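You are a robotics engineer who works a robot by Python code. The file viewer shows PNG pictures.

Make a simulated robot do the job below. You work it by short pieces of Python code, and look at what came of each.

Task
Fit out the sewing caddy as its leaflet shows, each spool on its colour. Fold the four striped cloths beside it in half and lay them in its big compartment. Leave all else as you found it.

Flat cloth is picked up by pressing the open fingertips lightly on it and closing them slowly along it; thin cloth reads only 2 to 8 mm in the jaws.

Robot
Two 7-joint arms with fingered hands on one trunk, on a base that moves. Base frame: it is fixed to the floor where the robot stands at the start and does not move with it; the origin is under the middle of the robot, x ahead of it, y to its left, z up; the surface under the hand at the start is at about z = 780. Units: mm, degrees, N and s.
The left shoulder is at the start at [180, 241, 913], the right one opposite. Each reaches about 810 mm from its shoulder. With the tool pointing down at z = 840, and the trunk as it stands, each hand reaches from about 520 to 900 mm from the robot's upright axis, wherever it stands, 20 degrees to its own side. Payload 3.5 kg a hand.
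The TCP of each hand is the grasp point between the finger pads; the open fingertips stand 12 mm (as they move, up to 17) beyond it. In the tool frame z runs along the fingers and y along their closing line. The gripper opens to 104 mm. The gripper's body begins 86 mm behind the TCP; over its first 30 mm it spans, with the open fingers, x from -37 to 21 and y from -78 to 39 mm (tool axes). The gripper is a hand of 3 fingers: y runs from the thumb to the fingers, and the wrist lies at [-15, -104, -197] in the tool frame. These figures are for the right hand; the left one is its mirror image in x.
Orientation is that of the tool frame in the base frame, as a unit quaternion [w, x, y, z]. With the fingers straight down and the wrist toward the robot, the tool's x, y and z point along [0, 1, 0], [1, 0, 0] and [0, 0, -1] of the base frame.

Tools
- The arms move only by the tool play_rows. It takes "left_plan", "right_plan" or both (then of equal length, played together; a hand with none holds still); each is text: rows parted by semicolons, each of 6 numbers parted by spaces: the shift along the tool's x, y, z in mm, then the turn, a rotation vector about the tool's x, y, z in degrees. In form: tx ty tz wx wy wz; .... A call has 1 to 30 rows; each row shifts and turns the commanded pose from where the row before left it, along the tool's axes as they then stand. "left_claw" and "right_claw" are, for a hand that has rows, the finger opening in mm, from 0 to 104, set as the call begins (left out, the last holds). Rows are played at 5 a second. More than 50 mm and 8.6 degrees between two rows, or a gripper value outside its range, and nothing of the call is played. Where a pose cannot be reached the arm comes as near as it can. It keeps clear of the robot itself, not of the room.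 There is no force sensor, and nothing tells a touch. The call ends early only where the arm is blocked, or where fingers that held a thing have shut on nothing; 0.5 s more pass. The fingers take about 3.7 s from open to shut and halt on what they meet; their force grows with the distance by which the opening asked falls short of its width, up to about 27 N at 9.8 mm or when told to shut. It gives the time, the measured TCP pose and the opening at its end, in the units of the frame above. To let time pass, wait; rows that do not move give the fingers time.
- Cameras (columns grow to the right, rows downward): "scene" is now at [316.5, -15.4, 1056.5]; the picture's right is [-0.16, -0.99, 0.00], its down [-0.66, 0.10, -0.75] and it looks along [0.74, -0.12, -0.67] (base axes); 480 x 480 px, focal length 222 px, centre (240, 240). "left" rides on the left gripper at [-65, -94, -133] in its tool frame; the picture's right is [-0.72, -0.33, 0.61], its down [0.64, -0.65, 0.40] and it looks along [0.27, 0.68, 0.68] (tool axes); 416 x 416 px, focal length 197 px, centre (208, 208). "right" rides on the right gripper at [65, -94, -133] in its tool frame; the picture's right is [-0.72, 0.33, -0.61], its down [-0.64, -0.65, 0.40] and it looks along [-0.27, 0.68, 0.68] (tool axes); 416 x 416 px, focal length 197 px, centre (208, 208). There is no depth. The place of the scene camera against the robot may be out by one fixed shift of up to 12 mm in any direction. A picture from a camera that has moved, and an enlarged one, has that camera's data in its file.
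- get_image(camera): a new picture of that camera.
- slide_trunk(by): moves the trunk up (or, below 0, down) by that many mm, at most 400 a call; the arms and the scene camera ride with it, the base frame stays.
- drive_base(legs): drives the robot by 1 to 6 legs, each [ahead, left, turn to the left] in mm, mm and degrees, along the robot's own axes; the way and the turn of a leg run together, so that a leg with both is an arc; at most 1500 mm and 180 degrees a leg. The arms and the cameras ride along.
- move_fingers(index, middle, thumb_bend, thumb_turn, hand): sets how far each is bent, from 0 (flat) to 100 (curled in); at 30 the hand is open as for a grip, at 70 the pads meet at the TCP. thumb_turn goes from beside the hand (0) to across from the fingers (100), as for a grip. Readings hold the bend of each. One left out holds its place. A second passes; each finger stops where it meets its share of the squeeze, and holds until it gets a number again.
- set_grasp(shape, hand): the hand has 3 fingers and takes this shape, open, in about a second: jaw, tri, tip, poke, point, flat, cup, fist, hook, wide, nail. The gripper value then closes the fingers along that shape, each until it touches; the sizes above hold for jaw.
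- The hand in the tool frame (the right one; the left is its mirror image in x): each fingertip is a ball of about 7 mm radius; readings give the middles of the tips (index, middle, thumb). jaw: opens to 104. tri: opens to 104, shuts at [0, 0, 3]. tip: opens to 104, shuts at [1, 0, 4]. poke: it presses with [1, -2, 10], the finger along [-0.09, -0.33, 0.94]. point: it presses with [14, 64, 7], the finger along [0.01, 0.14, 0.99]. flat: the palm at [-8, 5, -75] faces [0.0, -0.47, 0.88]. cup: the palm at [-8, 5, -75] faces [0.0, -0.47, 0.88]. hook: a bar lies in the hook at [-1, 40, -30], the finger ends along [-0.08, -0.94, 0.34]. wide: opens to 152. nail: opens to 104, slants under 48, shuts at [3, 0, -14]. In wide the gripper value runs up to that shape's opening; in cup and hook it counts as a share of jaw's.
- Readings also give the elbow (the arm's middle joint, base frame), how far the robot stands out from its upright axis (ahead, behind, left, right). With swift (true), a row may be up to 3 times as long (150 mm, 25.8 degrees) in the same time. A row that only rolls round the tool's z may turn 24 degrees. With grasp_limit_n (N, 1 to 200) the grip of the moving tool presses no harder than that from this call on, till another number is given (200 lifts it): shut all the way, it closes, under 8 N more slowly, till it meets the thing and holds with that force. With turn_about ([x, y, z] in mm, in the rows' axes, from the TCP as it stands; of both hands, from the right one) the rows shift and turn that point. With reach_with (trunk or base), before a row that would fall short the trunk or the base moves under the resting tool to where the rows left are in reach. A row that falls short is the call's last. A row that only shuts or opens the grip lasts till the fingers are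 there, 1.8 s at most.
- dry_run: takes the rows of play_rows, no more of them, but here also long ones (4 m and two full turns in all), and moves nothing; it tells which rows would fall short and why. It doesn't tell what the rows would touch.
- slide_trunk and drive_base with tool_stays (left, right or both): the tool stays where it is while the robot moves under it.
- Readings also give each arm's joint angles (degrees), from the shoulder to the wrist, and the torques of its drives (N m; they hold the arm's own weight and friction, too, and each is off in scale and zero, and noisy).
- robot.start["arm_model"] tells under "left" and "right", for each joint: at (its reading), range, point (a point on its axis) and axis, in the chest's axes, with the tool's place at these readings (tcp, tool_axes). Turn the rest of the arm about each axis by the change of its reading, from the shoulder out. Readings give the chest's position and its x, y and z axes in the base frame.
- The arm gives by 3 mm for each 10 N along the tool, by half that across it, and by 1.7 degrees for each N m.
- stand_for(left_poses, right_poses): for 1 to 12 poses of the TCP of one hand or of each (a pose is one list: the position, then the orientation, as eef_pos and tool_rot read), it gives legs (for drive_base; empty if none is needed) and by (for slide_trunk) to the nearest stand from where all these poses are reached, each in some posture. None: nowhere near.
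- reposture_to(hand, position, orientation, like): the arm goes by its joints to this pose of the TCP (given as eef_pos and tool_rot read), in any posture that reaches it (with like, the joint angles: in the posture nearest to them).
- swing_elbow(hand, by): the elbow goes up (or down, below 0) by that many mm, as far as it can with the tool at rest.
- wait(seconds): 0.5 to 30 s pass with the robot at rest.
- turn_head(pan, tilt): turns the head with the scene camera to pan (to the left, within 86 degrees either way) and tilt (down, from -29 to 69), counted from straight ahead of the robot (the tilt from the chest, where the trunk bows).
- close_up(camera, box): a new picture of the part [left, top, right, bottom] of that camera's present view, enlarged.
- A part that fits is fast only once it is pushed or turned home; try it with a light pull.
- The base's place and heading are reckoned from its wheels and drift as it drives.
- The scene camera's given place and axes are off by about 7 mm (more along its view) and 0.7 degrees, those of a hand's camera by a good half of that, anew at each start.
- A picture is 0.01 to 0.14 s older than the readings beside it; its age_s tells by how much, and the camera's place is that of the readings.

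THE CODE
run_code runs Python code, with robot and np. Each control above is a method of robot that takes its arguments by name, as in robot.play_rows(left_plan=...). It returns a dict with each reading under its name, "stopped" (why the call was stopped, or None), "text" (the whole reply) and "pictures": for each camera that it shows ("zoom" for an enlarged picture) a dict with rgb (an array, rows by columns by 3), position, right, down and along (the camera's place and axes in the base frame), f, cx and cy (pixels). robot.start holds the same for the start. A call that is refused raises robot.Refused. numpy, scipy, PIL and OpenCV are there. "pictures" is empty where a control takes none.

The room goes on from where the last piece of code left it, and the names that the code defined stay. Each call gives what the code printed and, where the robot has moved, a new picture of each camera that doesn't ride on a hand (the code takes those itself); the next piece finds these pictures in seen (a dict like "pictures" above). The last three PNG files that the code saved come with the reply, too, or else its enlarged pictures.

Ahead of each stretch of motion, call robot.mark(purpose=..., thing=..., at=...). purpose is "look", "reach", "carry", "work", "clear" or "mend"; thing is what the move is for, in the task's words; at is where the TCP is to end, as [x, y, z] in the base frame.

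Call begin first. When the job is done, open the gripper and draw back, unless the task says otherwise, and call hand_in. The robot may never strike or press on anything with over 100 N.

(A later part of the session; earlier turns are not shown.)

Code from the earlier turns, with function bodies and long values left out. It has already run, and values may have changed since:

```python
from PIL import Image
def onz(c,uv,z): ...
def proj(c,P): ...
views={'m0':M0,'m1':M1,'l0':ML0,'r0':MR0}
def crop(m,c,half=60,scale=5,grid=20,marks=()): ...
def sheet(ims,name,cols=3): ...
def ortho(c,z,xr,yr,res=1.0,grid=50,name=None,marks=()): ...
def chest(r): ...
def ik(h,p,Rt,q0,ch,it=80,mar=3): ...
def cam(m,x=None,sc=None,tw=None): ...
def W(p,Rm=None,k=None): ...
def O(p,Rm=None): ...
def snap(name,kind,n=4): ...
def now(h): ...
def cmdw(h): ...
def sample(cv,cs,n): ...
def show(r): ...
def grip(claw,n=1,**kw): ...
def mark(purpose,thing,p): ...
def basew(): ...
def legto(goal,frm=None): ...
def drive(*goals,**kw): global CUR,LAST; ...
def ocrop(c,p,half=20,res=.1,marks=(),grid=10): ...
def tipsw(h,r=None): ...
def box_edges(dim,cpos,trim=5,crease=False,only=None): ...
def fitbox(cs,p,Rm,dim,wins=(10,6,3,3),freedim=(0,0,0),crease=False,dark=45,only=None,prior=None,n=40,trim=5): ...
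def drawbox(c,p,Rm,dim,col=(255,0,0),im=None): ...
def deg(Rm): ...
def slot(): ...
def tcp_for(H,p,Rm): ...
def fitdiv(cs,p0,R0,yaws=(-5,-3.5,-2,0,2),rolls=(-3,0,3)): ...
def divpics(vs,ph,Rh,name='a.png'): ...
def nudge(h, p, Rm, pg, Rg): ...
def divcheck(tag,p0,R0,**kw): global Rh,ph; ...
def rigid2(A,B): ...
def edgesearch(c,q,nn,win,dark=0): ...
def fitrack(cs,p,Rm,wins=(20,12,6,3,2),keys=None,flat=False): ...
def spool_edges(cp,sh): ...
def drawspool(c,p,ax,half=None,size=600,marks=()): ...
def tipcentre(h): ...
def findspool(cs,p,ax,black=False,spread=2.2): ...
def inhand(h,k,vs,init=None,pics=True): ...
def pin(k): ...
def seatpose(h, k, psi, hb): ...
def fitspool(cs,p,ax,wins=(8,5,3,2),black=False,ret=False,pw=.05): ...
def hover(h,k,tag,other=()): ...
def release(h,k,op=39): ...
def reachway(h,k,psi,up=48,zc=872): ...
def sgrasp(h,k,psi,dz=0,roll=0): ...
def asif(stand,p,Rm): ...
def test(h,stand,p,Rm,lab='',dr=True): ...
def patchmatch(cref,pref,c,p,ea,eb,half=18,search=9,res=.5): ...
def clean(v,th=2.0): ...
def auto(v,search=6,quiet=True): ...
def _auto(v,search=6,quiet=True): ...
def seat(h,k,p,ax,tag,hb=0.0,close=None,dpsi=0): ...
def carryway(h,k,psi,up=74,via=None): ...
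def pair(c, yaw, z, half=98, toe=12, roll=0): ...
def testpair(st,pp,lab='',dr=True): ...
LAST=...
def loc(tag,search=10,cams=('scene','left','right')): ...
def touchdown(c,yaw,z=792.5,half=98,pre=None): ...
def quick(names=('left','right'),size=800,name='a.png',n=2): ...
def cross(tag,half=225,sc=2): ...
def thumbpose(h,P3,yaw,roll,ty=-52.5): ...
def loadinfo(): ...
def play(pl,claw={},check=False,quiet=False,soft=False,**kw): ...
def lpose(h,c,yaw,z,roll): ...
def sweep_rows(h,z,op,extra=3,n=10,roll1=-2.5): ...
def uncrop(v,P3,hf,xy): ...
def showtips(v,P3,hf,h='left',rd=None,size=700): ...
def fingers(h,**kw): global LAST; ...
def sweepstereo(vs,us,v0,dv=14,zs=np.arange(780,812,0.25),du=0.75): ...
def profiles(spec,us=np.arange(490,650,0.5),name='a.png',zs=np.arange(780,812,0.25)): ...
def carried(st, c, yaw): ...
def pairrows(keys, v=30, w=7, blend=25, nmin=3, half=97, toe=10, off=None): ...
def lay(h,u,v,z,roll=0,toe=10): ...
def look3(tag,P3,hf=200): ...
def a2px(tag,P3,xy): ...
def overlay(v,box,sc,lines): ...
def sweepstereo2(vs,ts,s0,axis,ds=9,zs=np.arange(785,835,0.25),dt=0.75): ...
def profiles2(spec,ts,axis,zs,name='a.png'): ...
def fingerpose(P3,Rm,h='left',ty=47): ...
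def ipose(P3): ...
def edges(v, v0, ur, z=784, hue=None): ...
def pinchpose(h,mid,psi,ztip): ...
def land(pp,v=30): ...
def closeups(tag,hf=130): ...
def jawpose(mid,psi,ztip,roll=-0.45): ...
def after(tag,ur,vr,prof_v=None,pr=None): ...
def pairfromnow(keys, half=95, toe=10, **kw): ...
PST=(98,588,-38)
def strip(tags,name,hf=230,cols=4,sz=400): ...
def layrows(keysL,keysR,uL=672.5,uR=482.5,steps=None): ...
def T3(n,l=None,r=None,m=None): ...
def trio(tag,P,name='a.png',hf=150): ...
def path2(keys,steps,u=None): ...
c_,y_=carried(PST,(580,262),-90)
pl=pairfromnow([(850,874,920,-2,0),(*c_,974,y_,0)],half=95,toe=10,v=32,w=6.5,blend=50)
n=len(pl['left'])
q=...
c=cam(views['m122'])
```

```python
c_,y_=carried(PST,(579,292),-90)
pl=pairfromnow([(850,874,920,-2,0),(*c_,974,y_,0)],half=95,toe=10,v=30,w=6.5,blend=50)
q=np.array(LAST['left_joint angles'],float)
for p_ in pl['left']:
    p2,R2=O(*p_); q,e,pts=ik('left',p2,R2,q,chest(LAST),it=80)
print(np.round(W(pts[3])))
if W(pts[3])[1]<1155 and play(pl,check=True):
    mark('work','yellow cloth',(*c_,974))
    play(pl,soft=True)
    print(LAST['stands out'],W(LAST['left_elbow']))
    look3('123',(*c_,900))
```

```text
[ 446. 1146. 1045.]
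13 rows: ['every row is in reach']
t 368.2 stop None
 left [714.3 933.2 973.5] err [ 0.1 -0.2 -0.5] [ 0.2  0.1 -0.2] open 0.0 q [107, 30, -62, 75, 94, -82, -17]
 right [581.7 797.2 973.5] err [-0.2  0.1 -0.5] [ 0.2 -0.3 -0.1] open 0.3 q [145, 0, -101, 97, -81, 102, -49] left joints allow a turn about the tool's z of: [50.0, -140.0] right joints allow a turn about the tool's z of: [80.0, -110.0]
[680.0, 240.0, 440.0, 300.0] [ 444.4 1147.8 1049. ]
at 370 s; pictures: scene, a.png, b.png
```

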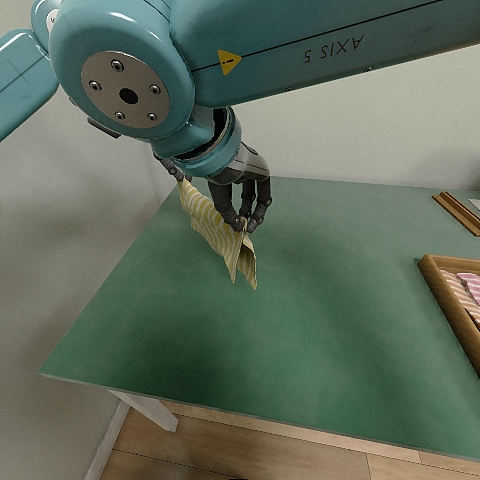

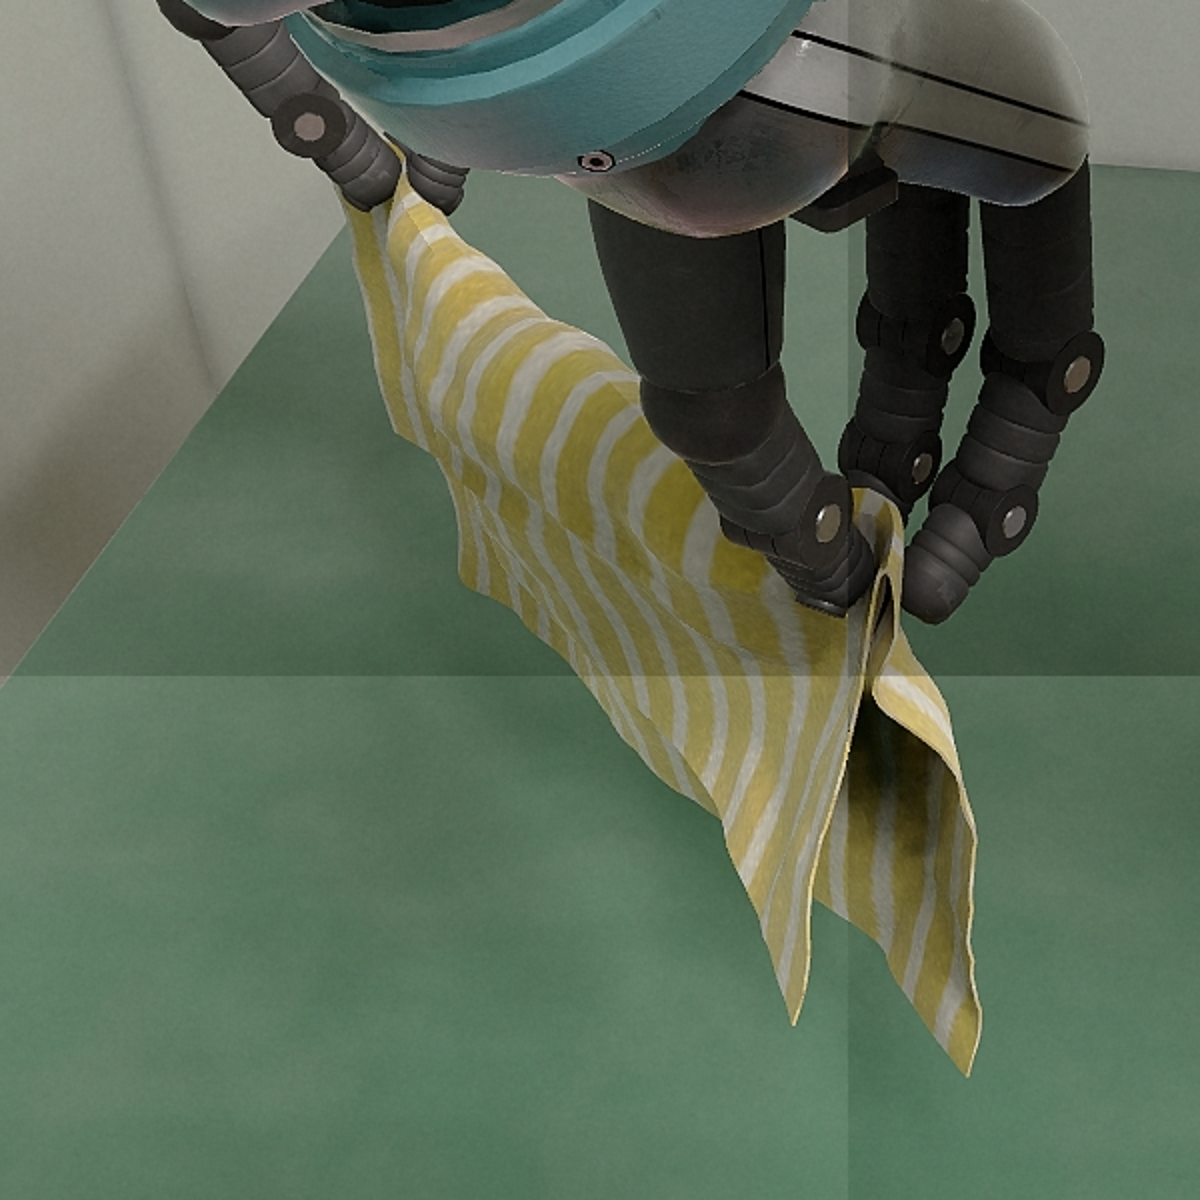

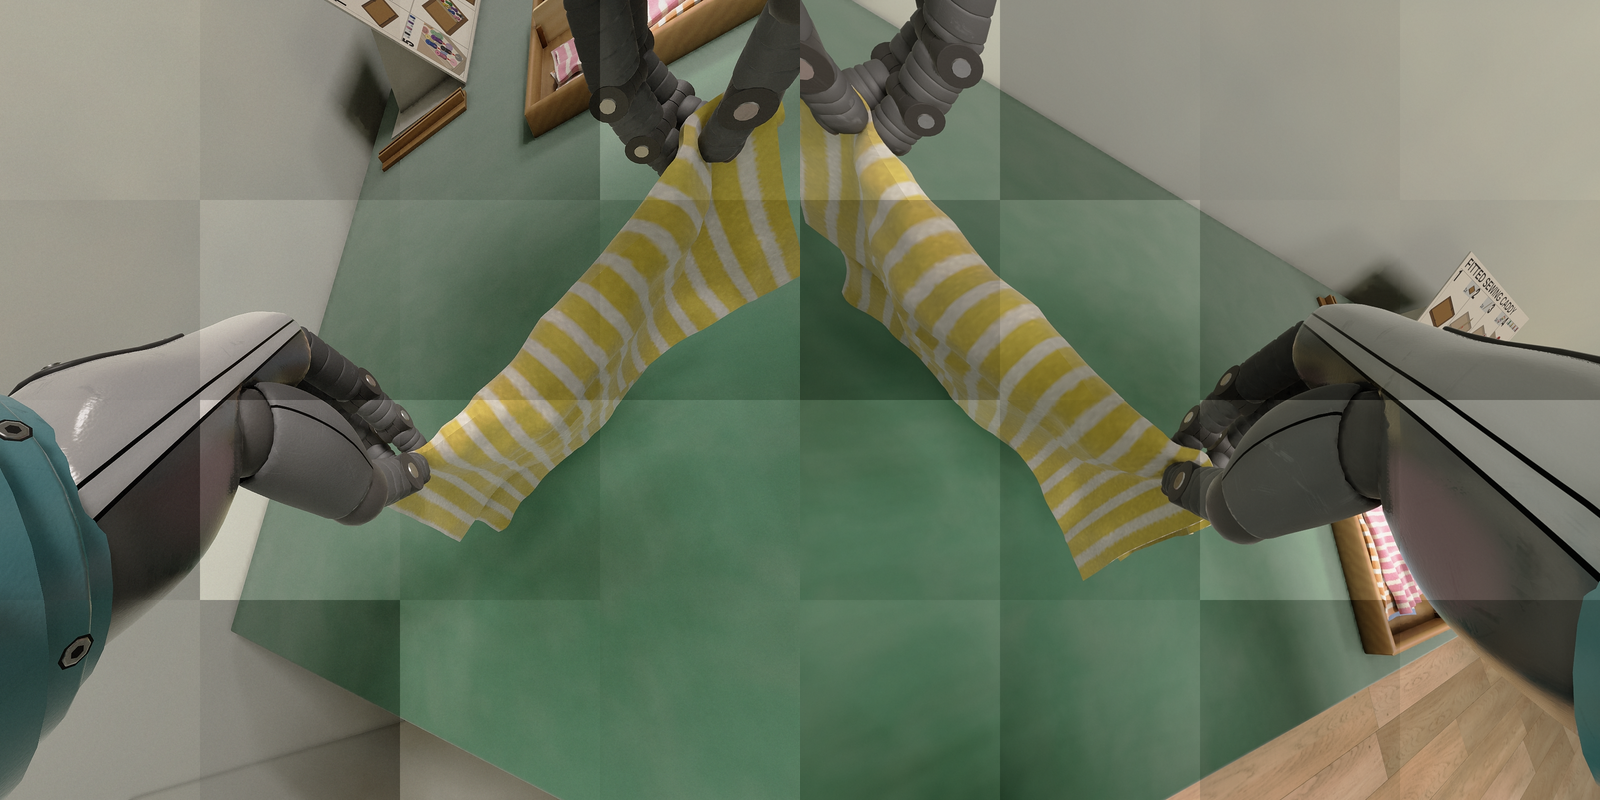

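```python
cl,cr,cm=[cam(views[v+'123']) for v in 'lrm']
o=np.clip(proj(cm,np.array((*c_,900.))),300,1620).astype(int)-300; s=1664/800
T3('near-left',l=np.array([460,541])*s,m=o+np.array([395,430])/2)
T3('far-left',l=np.array([500,531])*s,m=o+np.array([462,583])/2)
T3('far-left r',r=np.array([843-800,296])*s,m=o+np.array([462,583])/2)
T3('near-right',r=np.array([283,580])*s,m=o+np.array([795,1024])/2)
T3('far-right',r=np.array([317,560])*s,m=o+np.array([969,1076])/2)
```

```text
near-left [740.9 954.  876.1] [0.7, 0.7]
far-left [736.4 939.2 823.8] [0.1, 0.1]
far-left r [740.1 941.5 820.1] [0.5, 0.5]
near-right [550.1 802.  873.9] [0.9, 0.9]
far-right [561.  765.8 846.6] [1.5, 1.5]
at 370 s; pictures: none, as the robot has not moved
```

```python
pl={h:[(cmdw(h)[0]+[0,0,d],cmdw(h)[1]) for d in ((7,14) if h=='left' else (4,8))] for h in('left','right')}
if play(pl,check=True):
    mark('carry','yellow cloth',(579,292,985))
    play(pl,soft=True)
    drive((97,657,-15.5),(97,590,-38))
    loc('124')
    look3('124b',(577,292,860))
    print(now('left')[0],now('right')[0])
```

```text
2 rows: ['every row is in reach']
t 370.4 stop None
 left [714.1 934.  988.1] err [-0.1  0.7  0.1] [ 0.1  0.2 -0. ] open 0.0 q [109, 29, -62, 73, 94, -83, -17]
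 right [581.6 797.5 981.6] err [-0.2  0.4 -0.4] [ 0.2 -0.1  0. ] open 0.3 q [145, 0, -100, 96, -80, 102, -50] left joints allow a turn about the tool's z of: [40.0, -140.0] right joints allow a turn about the tool's z of: [80.0, -110.0]
t 373.4 stop None
 left [673.8 297.7 988.3] err [0. 0. 0.] [0. 0. 0.] open 0.0 q [109, 29, -62, 73, 94, -83, -17]
 right [484.  297.2 981.8] err [0. 0. 0.] [0. 0. 0.] open 0.0 q [145, 0, -100, 96, -80, 102, -50]
base [ 96.7 597.8 -37.5] [284.0, 475.4, 1041.6] [680.0, 240.0, 440.0, 300.0]
base [ 97.5 599.  -37.2] [-1.6  6.6  0.2] {'m124': 11, 'l124': 8, 'r124': 11}
[676.4 302.1 988.3] [486.5 300.7 981.8]
at 376 s; pictures: scene, a.png, b.png
```

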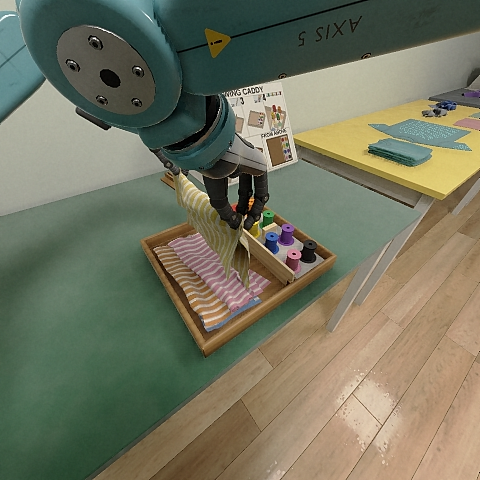

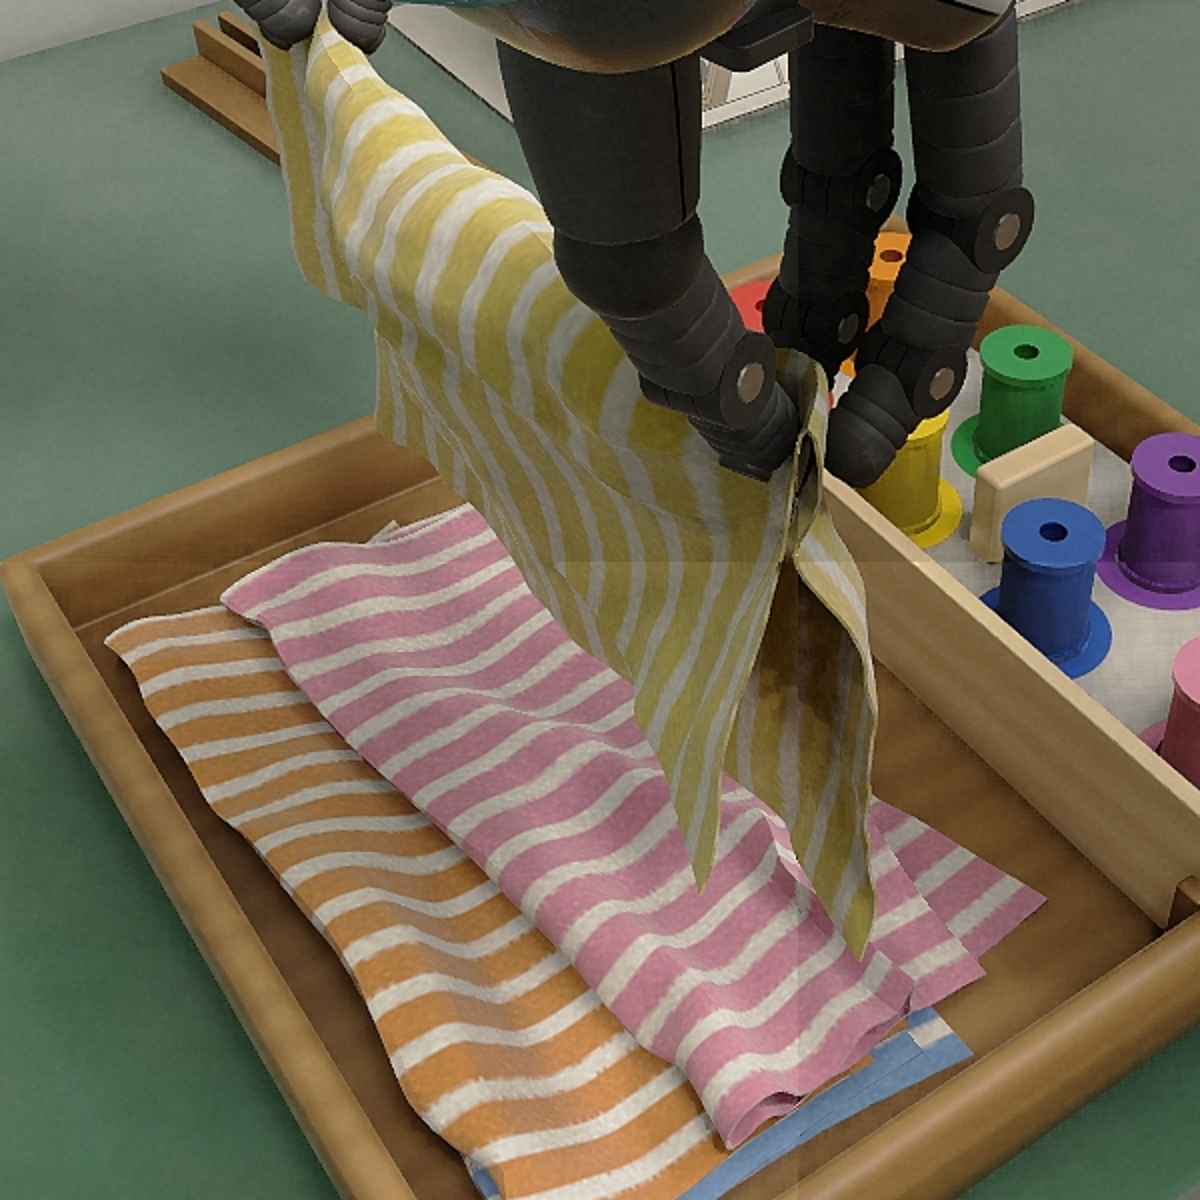

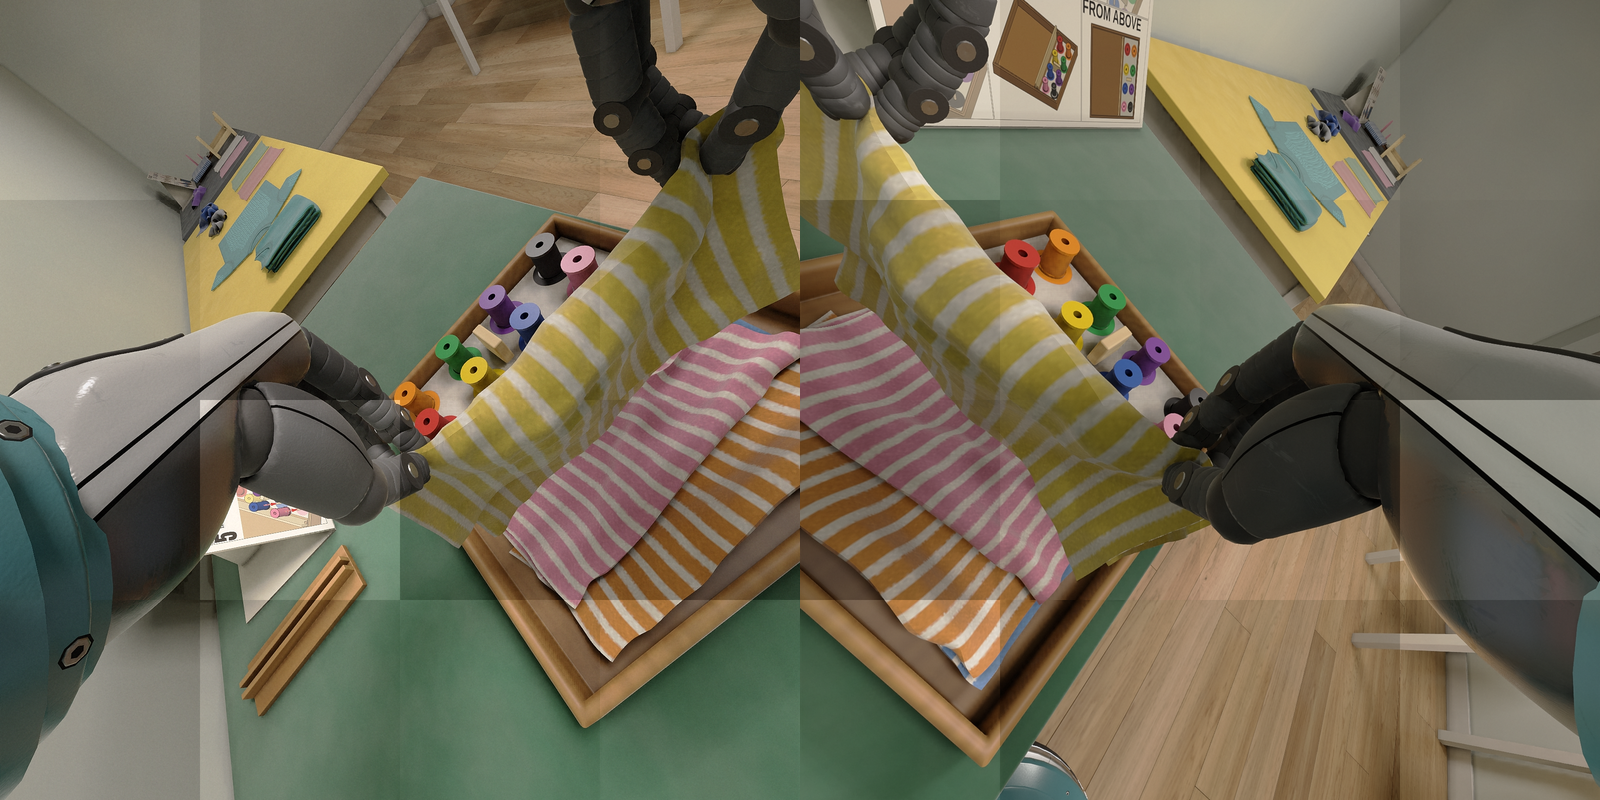

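```python
keys={'left':[(674,345,982,0),(673,366,958,0),(673,359,930,0),(673,350,905,0),(673,328,872,0),(673,300,842,-1),(673,276,823,-2)],
      'right':[(484,342,970,0),(483,362,938,0),(483,353,920,0),(483,341,900,0),(483,320,870,0),(483,296,842,-1),(483,274,823,-2)]}
pl=path2(keys,[0.25,0.7,1.2,1.7,2.2,2.8,3.45,4.1,4.6,5.1,5.55,6,6.45,6.8,7])
for a,b in zip(pl['left'],pl['right']): print(np.round(a[0]),np.round(b[0]),round(np.linalg.norm(a[0]-b[0])))
if play(pl,check=True):
    mark('carry','yellow cloth',(578,275,823))
    play(pl,soft=True)
    cross('125',300,1)
    sheet([ortho(cam(views[v+'125']),810,(420,740),(190,420),0.44,grid=50) for v in'mlr'],'c.png',3)
    sheet([Image.fromarray(views[v+'125']['rgb']).resize((800,800),Image.LANCZOS) for v in'lr'],'b.png',2)
```

```text
[676. 315. 988.] [486. 313. 981.] 190
[675. 335. 985.] [485. 332. 975.] 190
[674. 351. 979.] [484. 348. 965.] 191
[673. 363. 966.] [483. 359. 947.] 191
[673. 366. 953.] [483. 361. 934.] 191
[673. 361. 935.] [483. 355. 924.] 190
[673. 356. 919.] [483. 348. 912.] 190
[673. 349. 902.] [483. 339. 897.] 190
[673. 338. 885.] [483. 329. 882.] 190
[673. 325. 869.] [483. 318. 867.] 190
[673. 313. 854.] [483. 307. 854.] 190
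[673. 300. 842.] [483. 296. 842.] 190
[673. 289. 832.] [483. 286. 832.] 190
[673. 280. 826.] [483. 278. 826.] 190
[673. 276. 823.] [483. 274. 823.] 190
15 rows: ['every row is in reach']
t 379.6 stop None
 left [673.  274.7 822.6] err [-0.  -1.3 -0.4] [ 0.1  0.1 -0.2] open 0.0 q [90, 30, -66, 77, 86, -65, -22]
 right [483.6 273.4 823. ] err [ 0.6 -0.6  0. ] [ 0.1 -0.3  0. ] open 0.0 q [125, 1, -110, 104, -100, 98, -37] left joints allow a turn about the tool's z of: [50.0, -160.0] right joints allow a turn about the tool's z of: [250.0, -100.0]
at 380 s; pictures: scene, a.png, c.png, b.png
```

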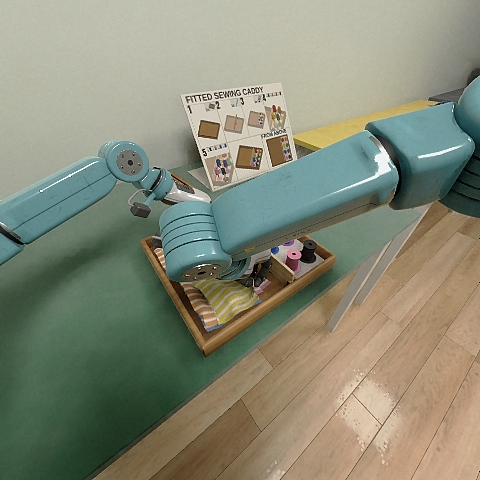

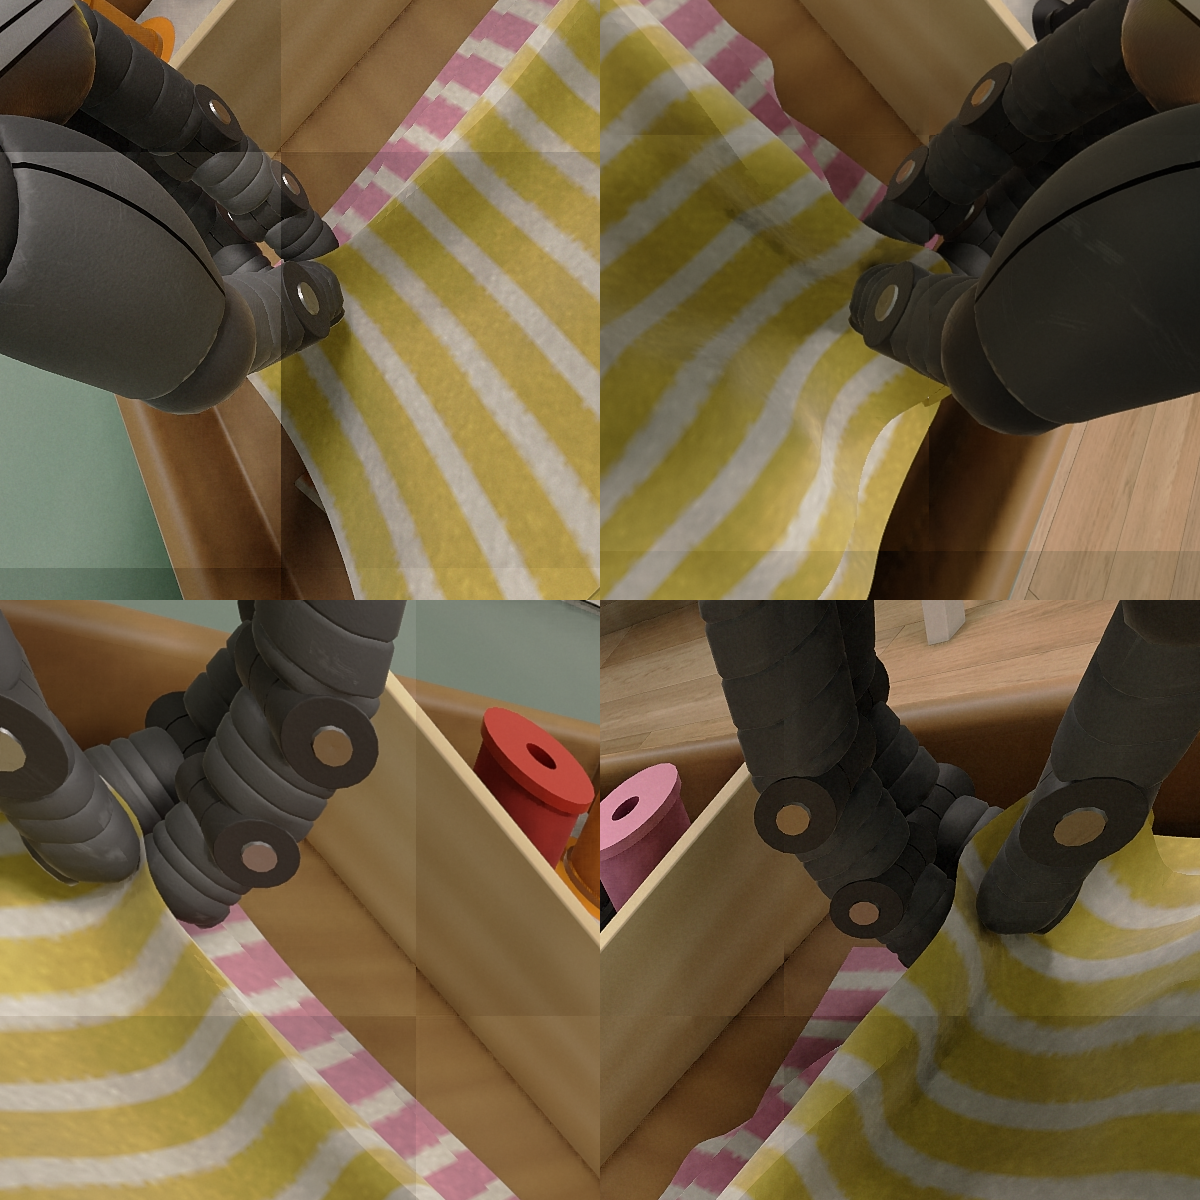

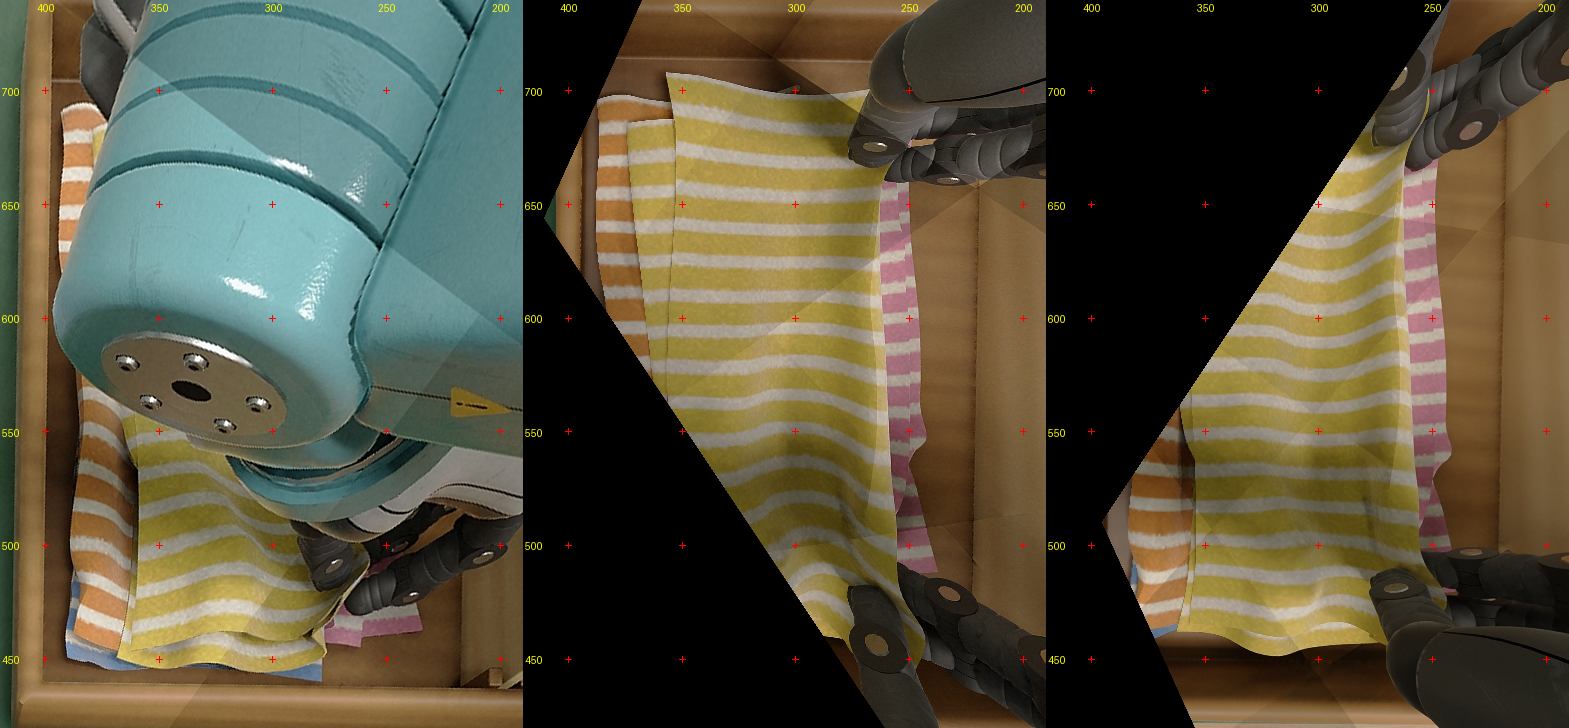

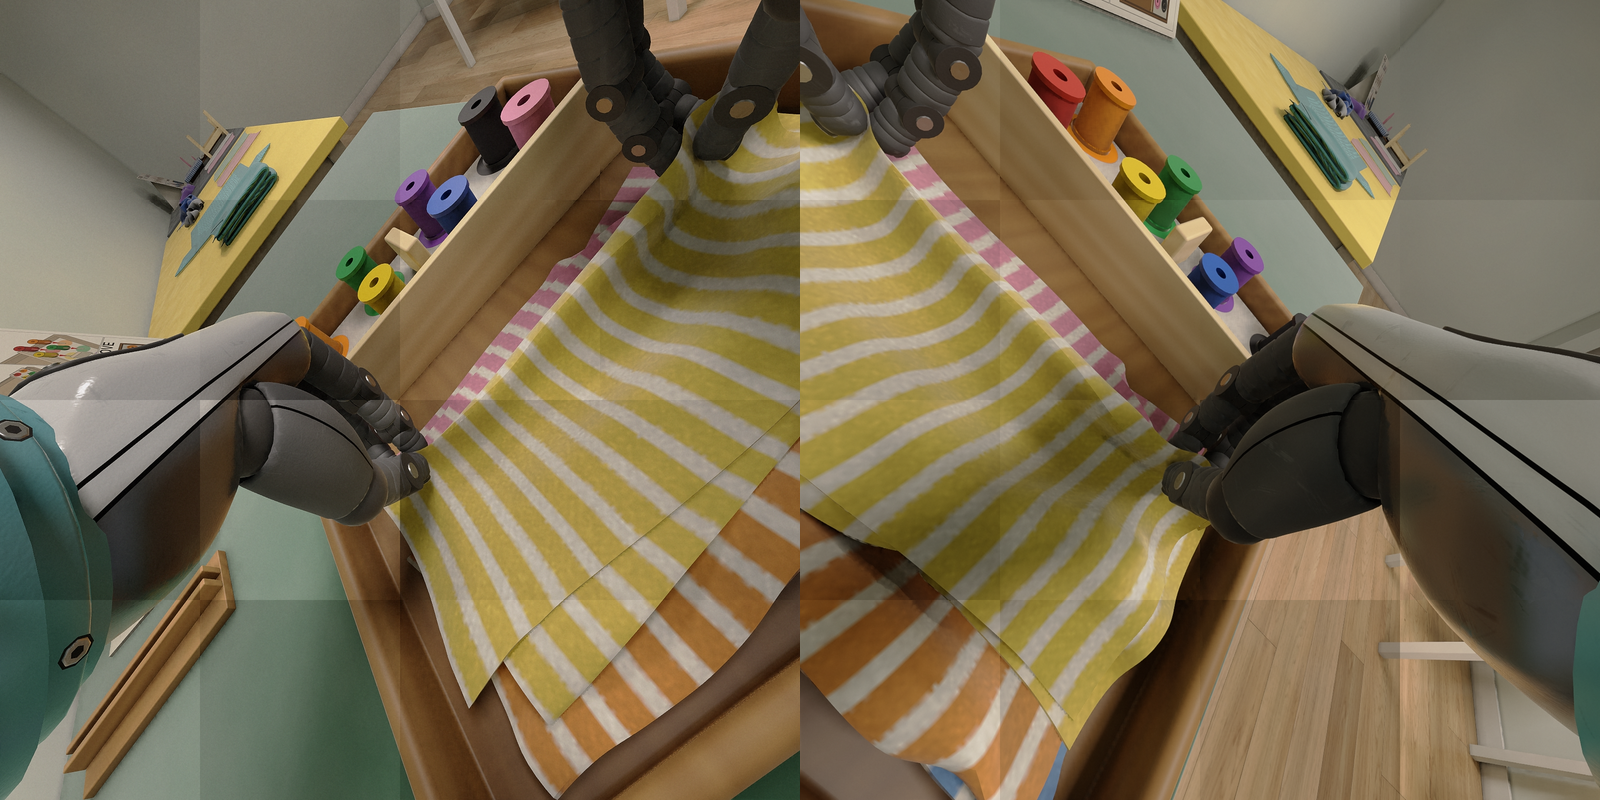

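```python
keys={'left':[(673,273,823.5,-2),(673,271,829,-2),(673,278,852,-1),(673,335,905,0)],'right':[(483,272,823.5,-2),(483,270,829,-2),(483,277,852,-1),(483,335,905,0)]}
pl=path2(keys,[0.5,1,1.6,2.15,2.65,3.1,3.5,3.82,4])
if play(pl,check=True):
    mark('clear','yellow cloth',(578,335,905))
    play(pl,{'left':50,'right':50},soft=True)
    for v,k_ in(('m','scene'),('l','left'),('r','right')): snap(v+'126',k_)
    sheet([ortho(cam(views[v+'126']),812,(420,740),(190,420),0.44,grid=50) for v in'mlr'],'c.png',3)
    profiles2([(('l126','r126'),u) for u in (490,550,610,670)],np.arange(225,395,0.5),1,np.arange(795,836,0.25),'a.png')
    sheet([Image.fromarray(views[v+'126']['rgb']).resize((800,800),Image.LANCZOS) for v in'lr'],'b.png',2)
```

```text
9 rows: ['every row is in reach']
t 382.0 stop None
 left [672.9 333.9 905. ] err [-0.1 -1.1  0. ] [-0.1  0.2 -0. ] open 49.0 q [97, 39, -62, 87, 92, -75, -17]
 right [482.7 334.6 904.9] err [-0.3 -0.4 -0.1] [ 0.1  0.1 -0.1] open 48.0 q [129, -5, -96, 100, -91, 109, -38] left joints allow a turn about the tool's z of: [70.0, -180.0] right joints allow a turn about the tool's z of: [260.0, -120.0]
at 382 s; pictures: scene, c.png, a.png, b.png
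```

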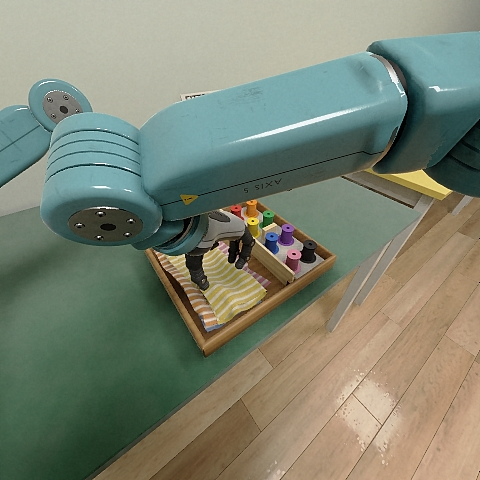

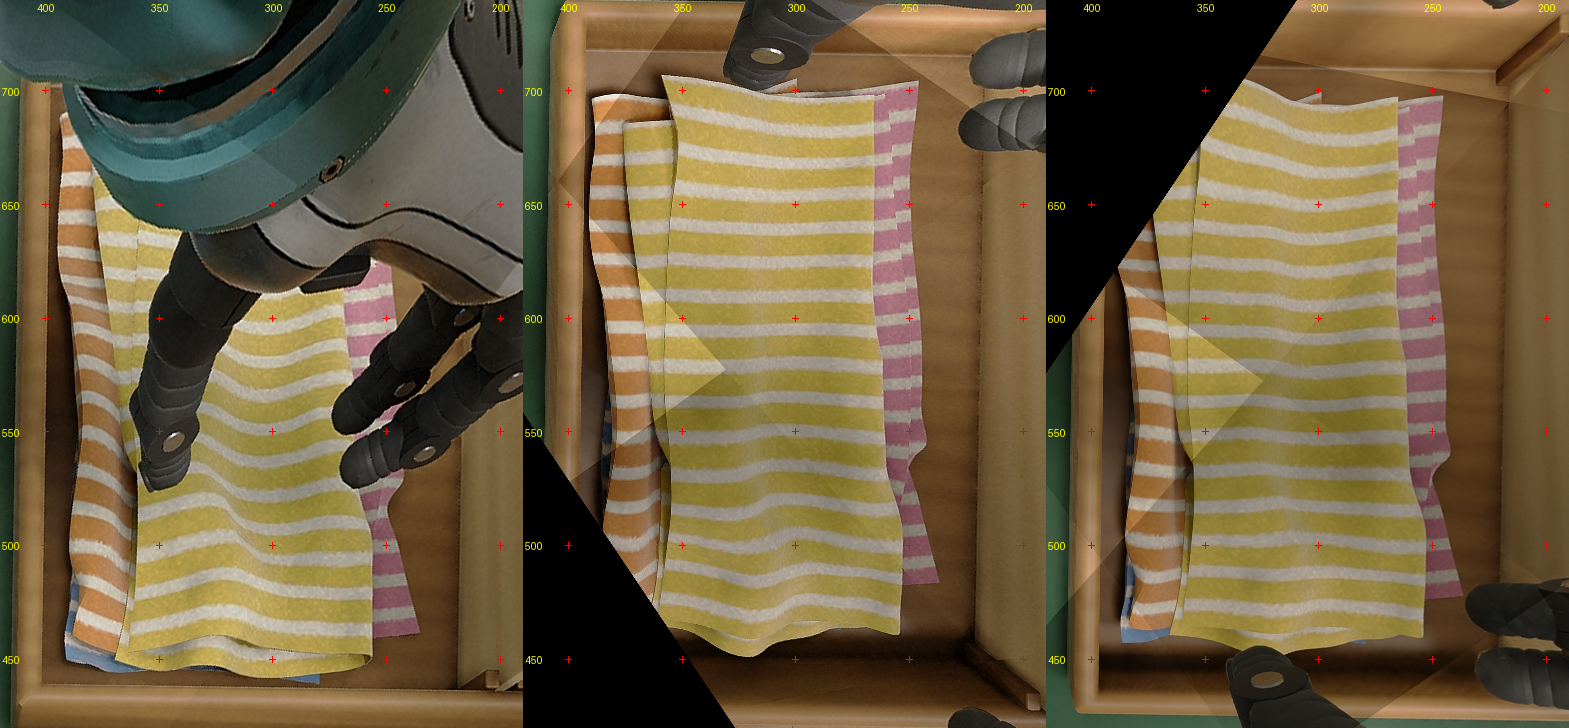

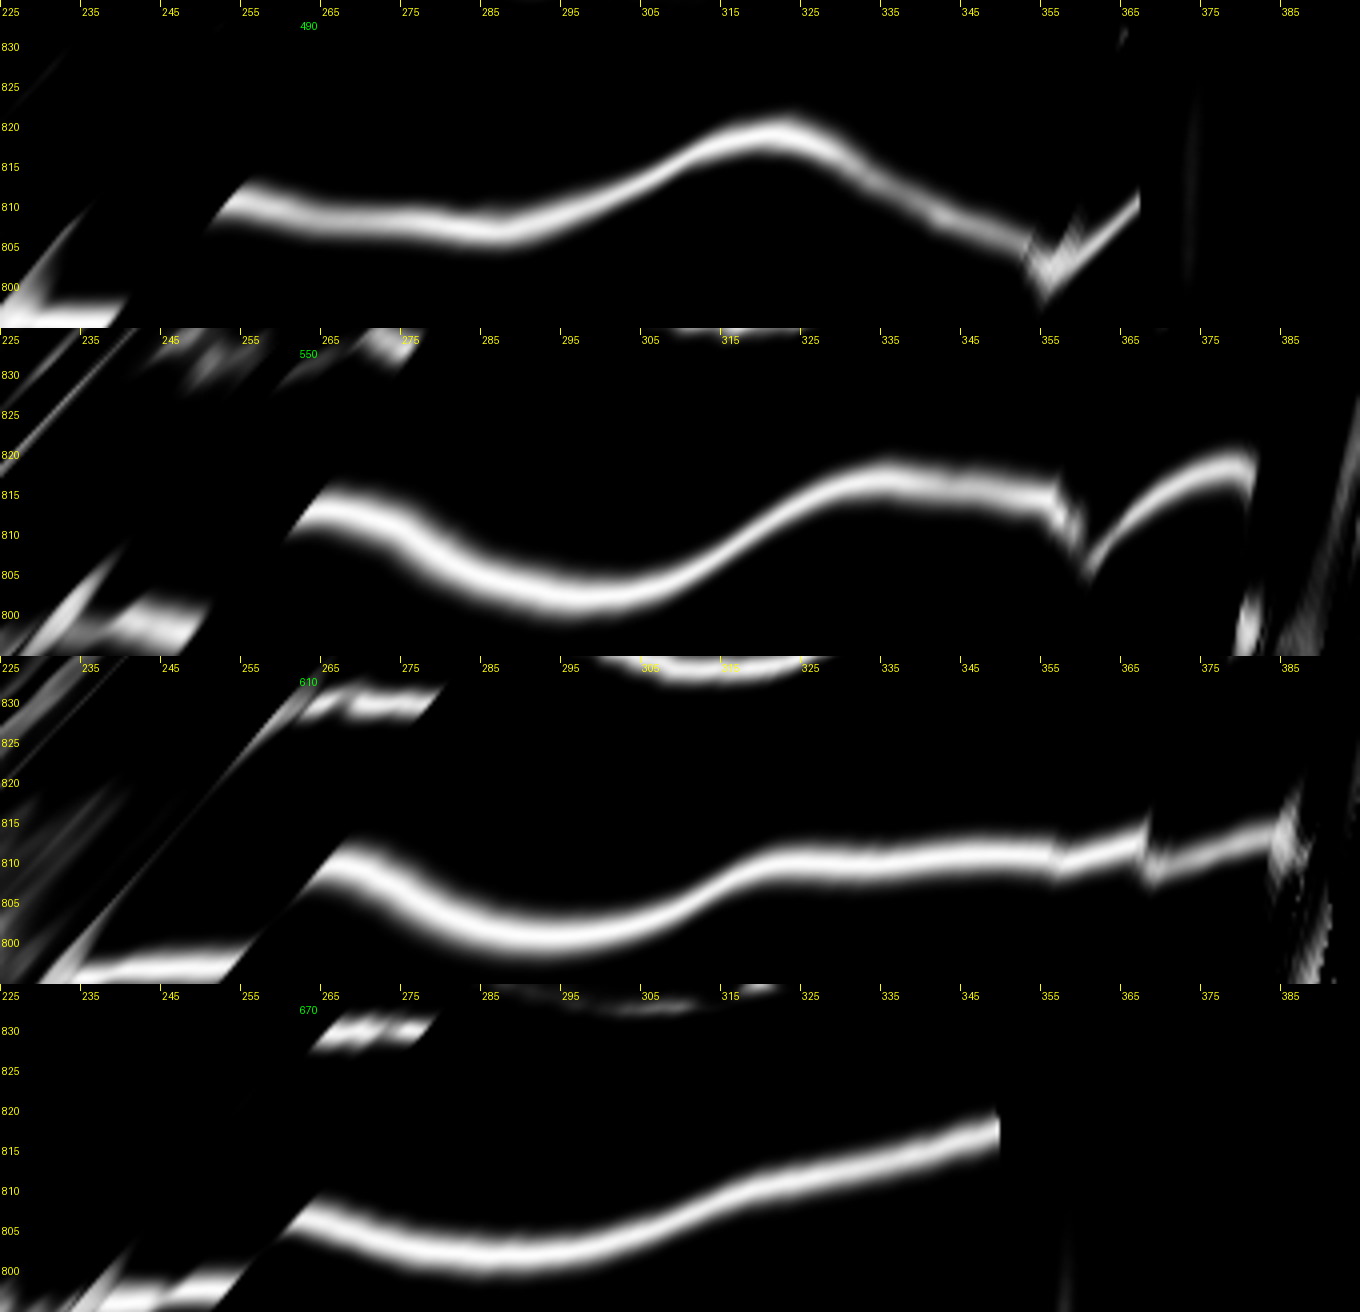

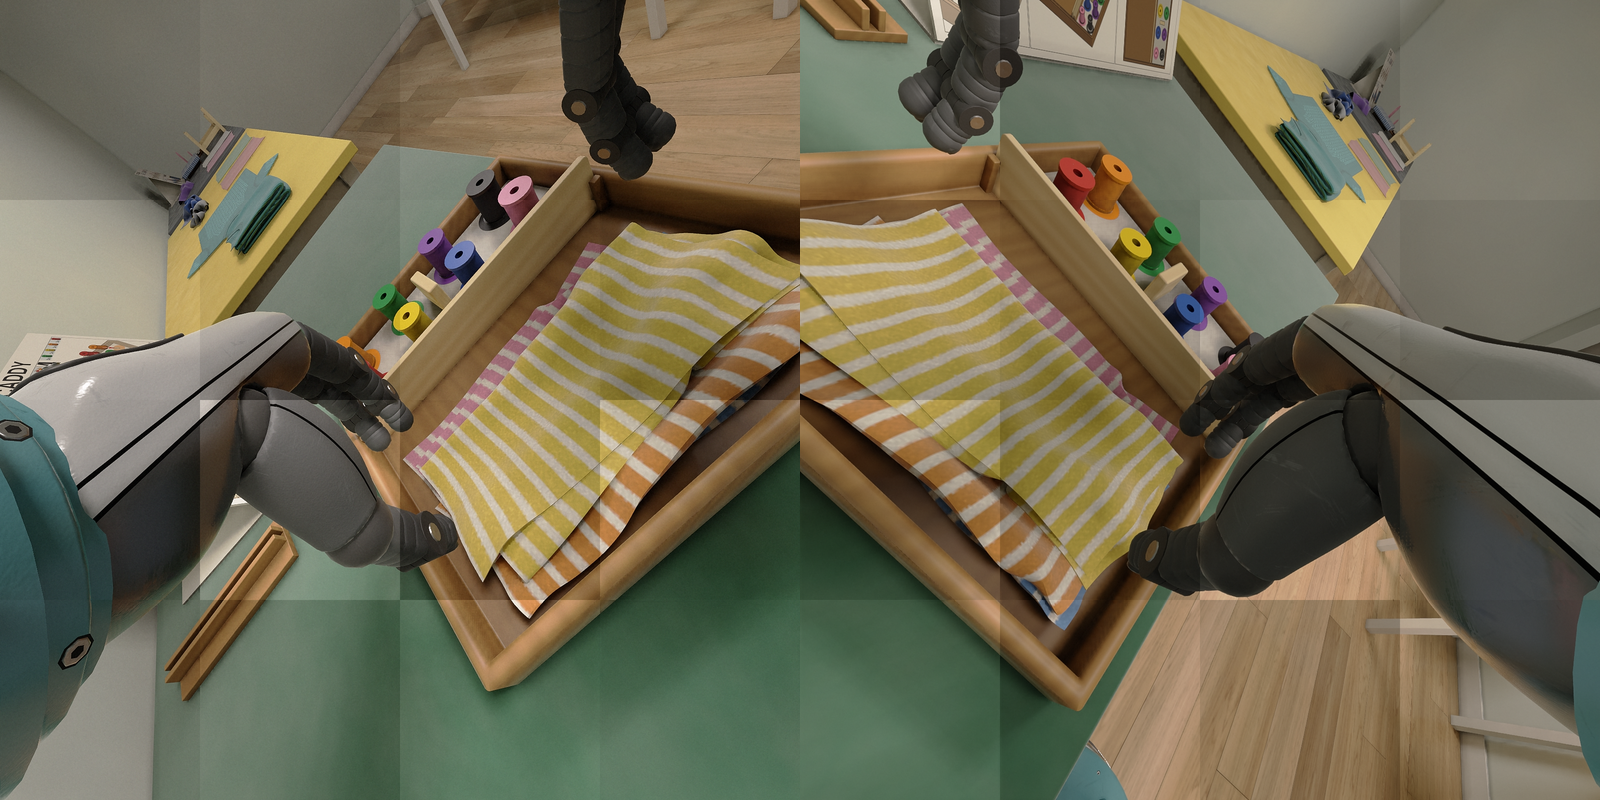

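```python
keys={'left':[(668,342,945,0),(655,355,1000,0)],'right':[(480,340,945,0),(470,350,1000,0)]}
pl=path2(keys,[0.12,0.35,0.62,0.9,1.15,1.4,1.62,1.8,1.93,2])
if play(pl,check=True):
    mark('clear','sewing caddy',(562,352,1000))
    play(pl,{'left':104,'right':104},soft=True)
    for v,k_ in(('m','scene'),('l','left'),('r','right')): snap(v+'127',k_)
    c=cam(views['m127']); crop(views['m127'],proj(c,np.array([577,240,805.])),400,1,0).resize((1200,1200),Image.LANCZOS).save('a.png')
    sheet([Image.fromarray(views[v+'127']['rgb']).resize((800,800),Image.LANCZOS) for v in'lr'],'b.png',2)
    crop(views['m101'],(925,540),270,2,0).save('c.png')
    print(LAST['left_opening'],LAST['right_opening'])
```

```text
10 rows: ['every row is in reach']
t 384.6 stop None
 left [654.9 354.1 999.5] err [-0.1 -0.9 -0.5] [-0.2  0.1 -0. ] open 103.5 q [107, 38, -58, 88, 97, -85, -11]
 right [469.5 349.3 999.5] err [-0.5 -0.7 -0.5] [ 0.1  0.1 -0.1] open 102.0 q [146, -5, -94, 95, -77, 109, -45] left joints allow a turn about the tool's z of: [60.0, -170.0] right joints allow a turn about the tool's z of: [70.0, -120.0]
103.5 102.0
at 385 s; pictures: scene, a.png, b.png, c.png
```

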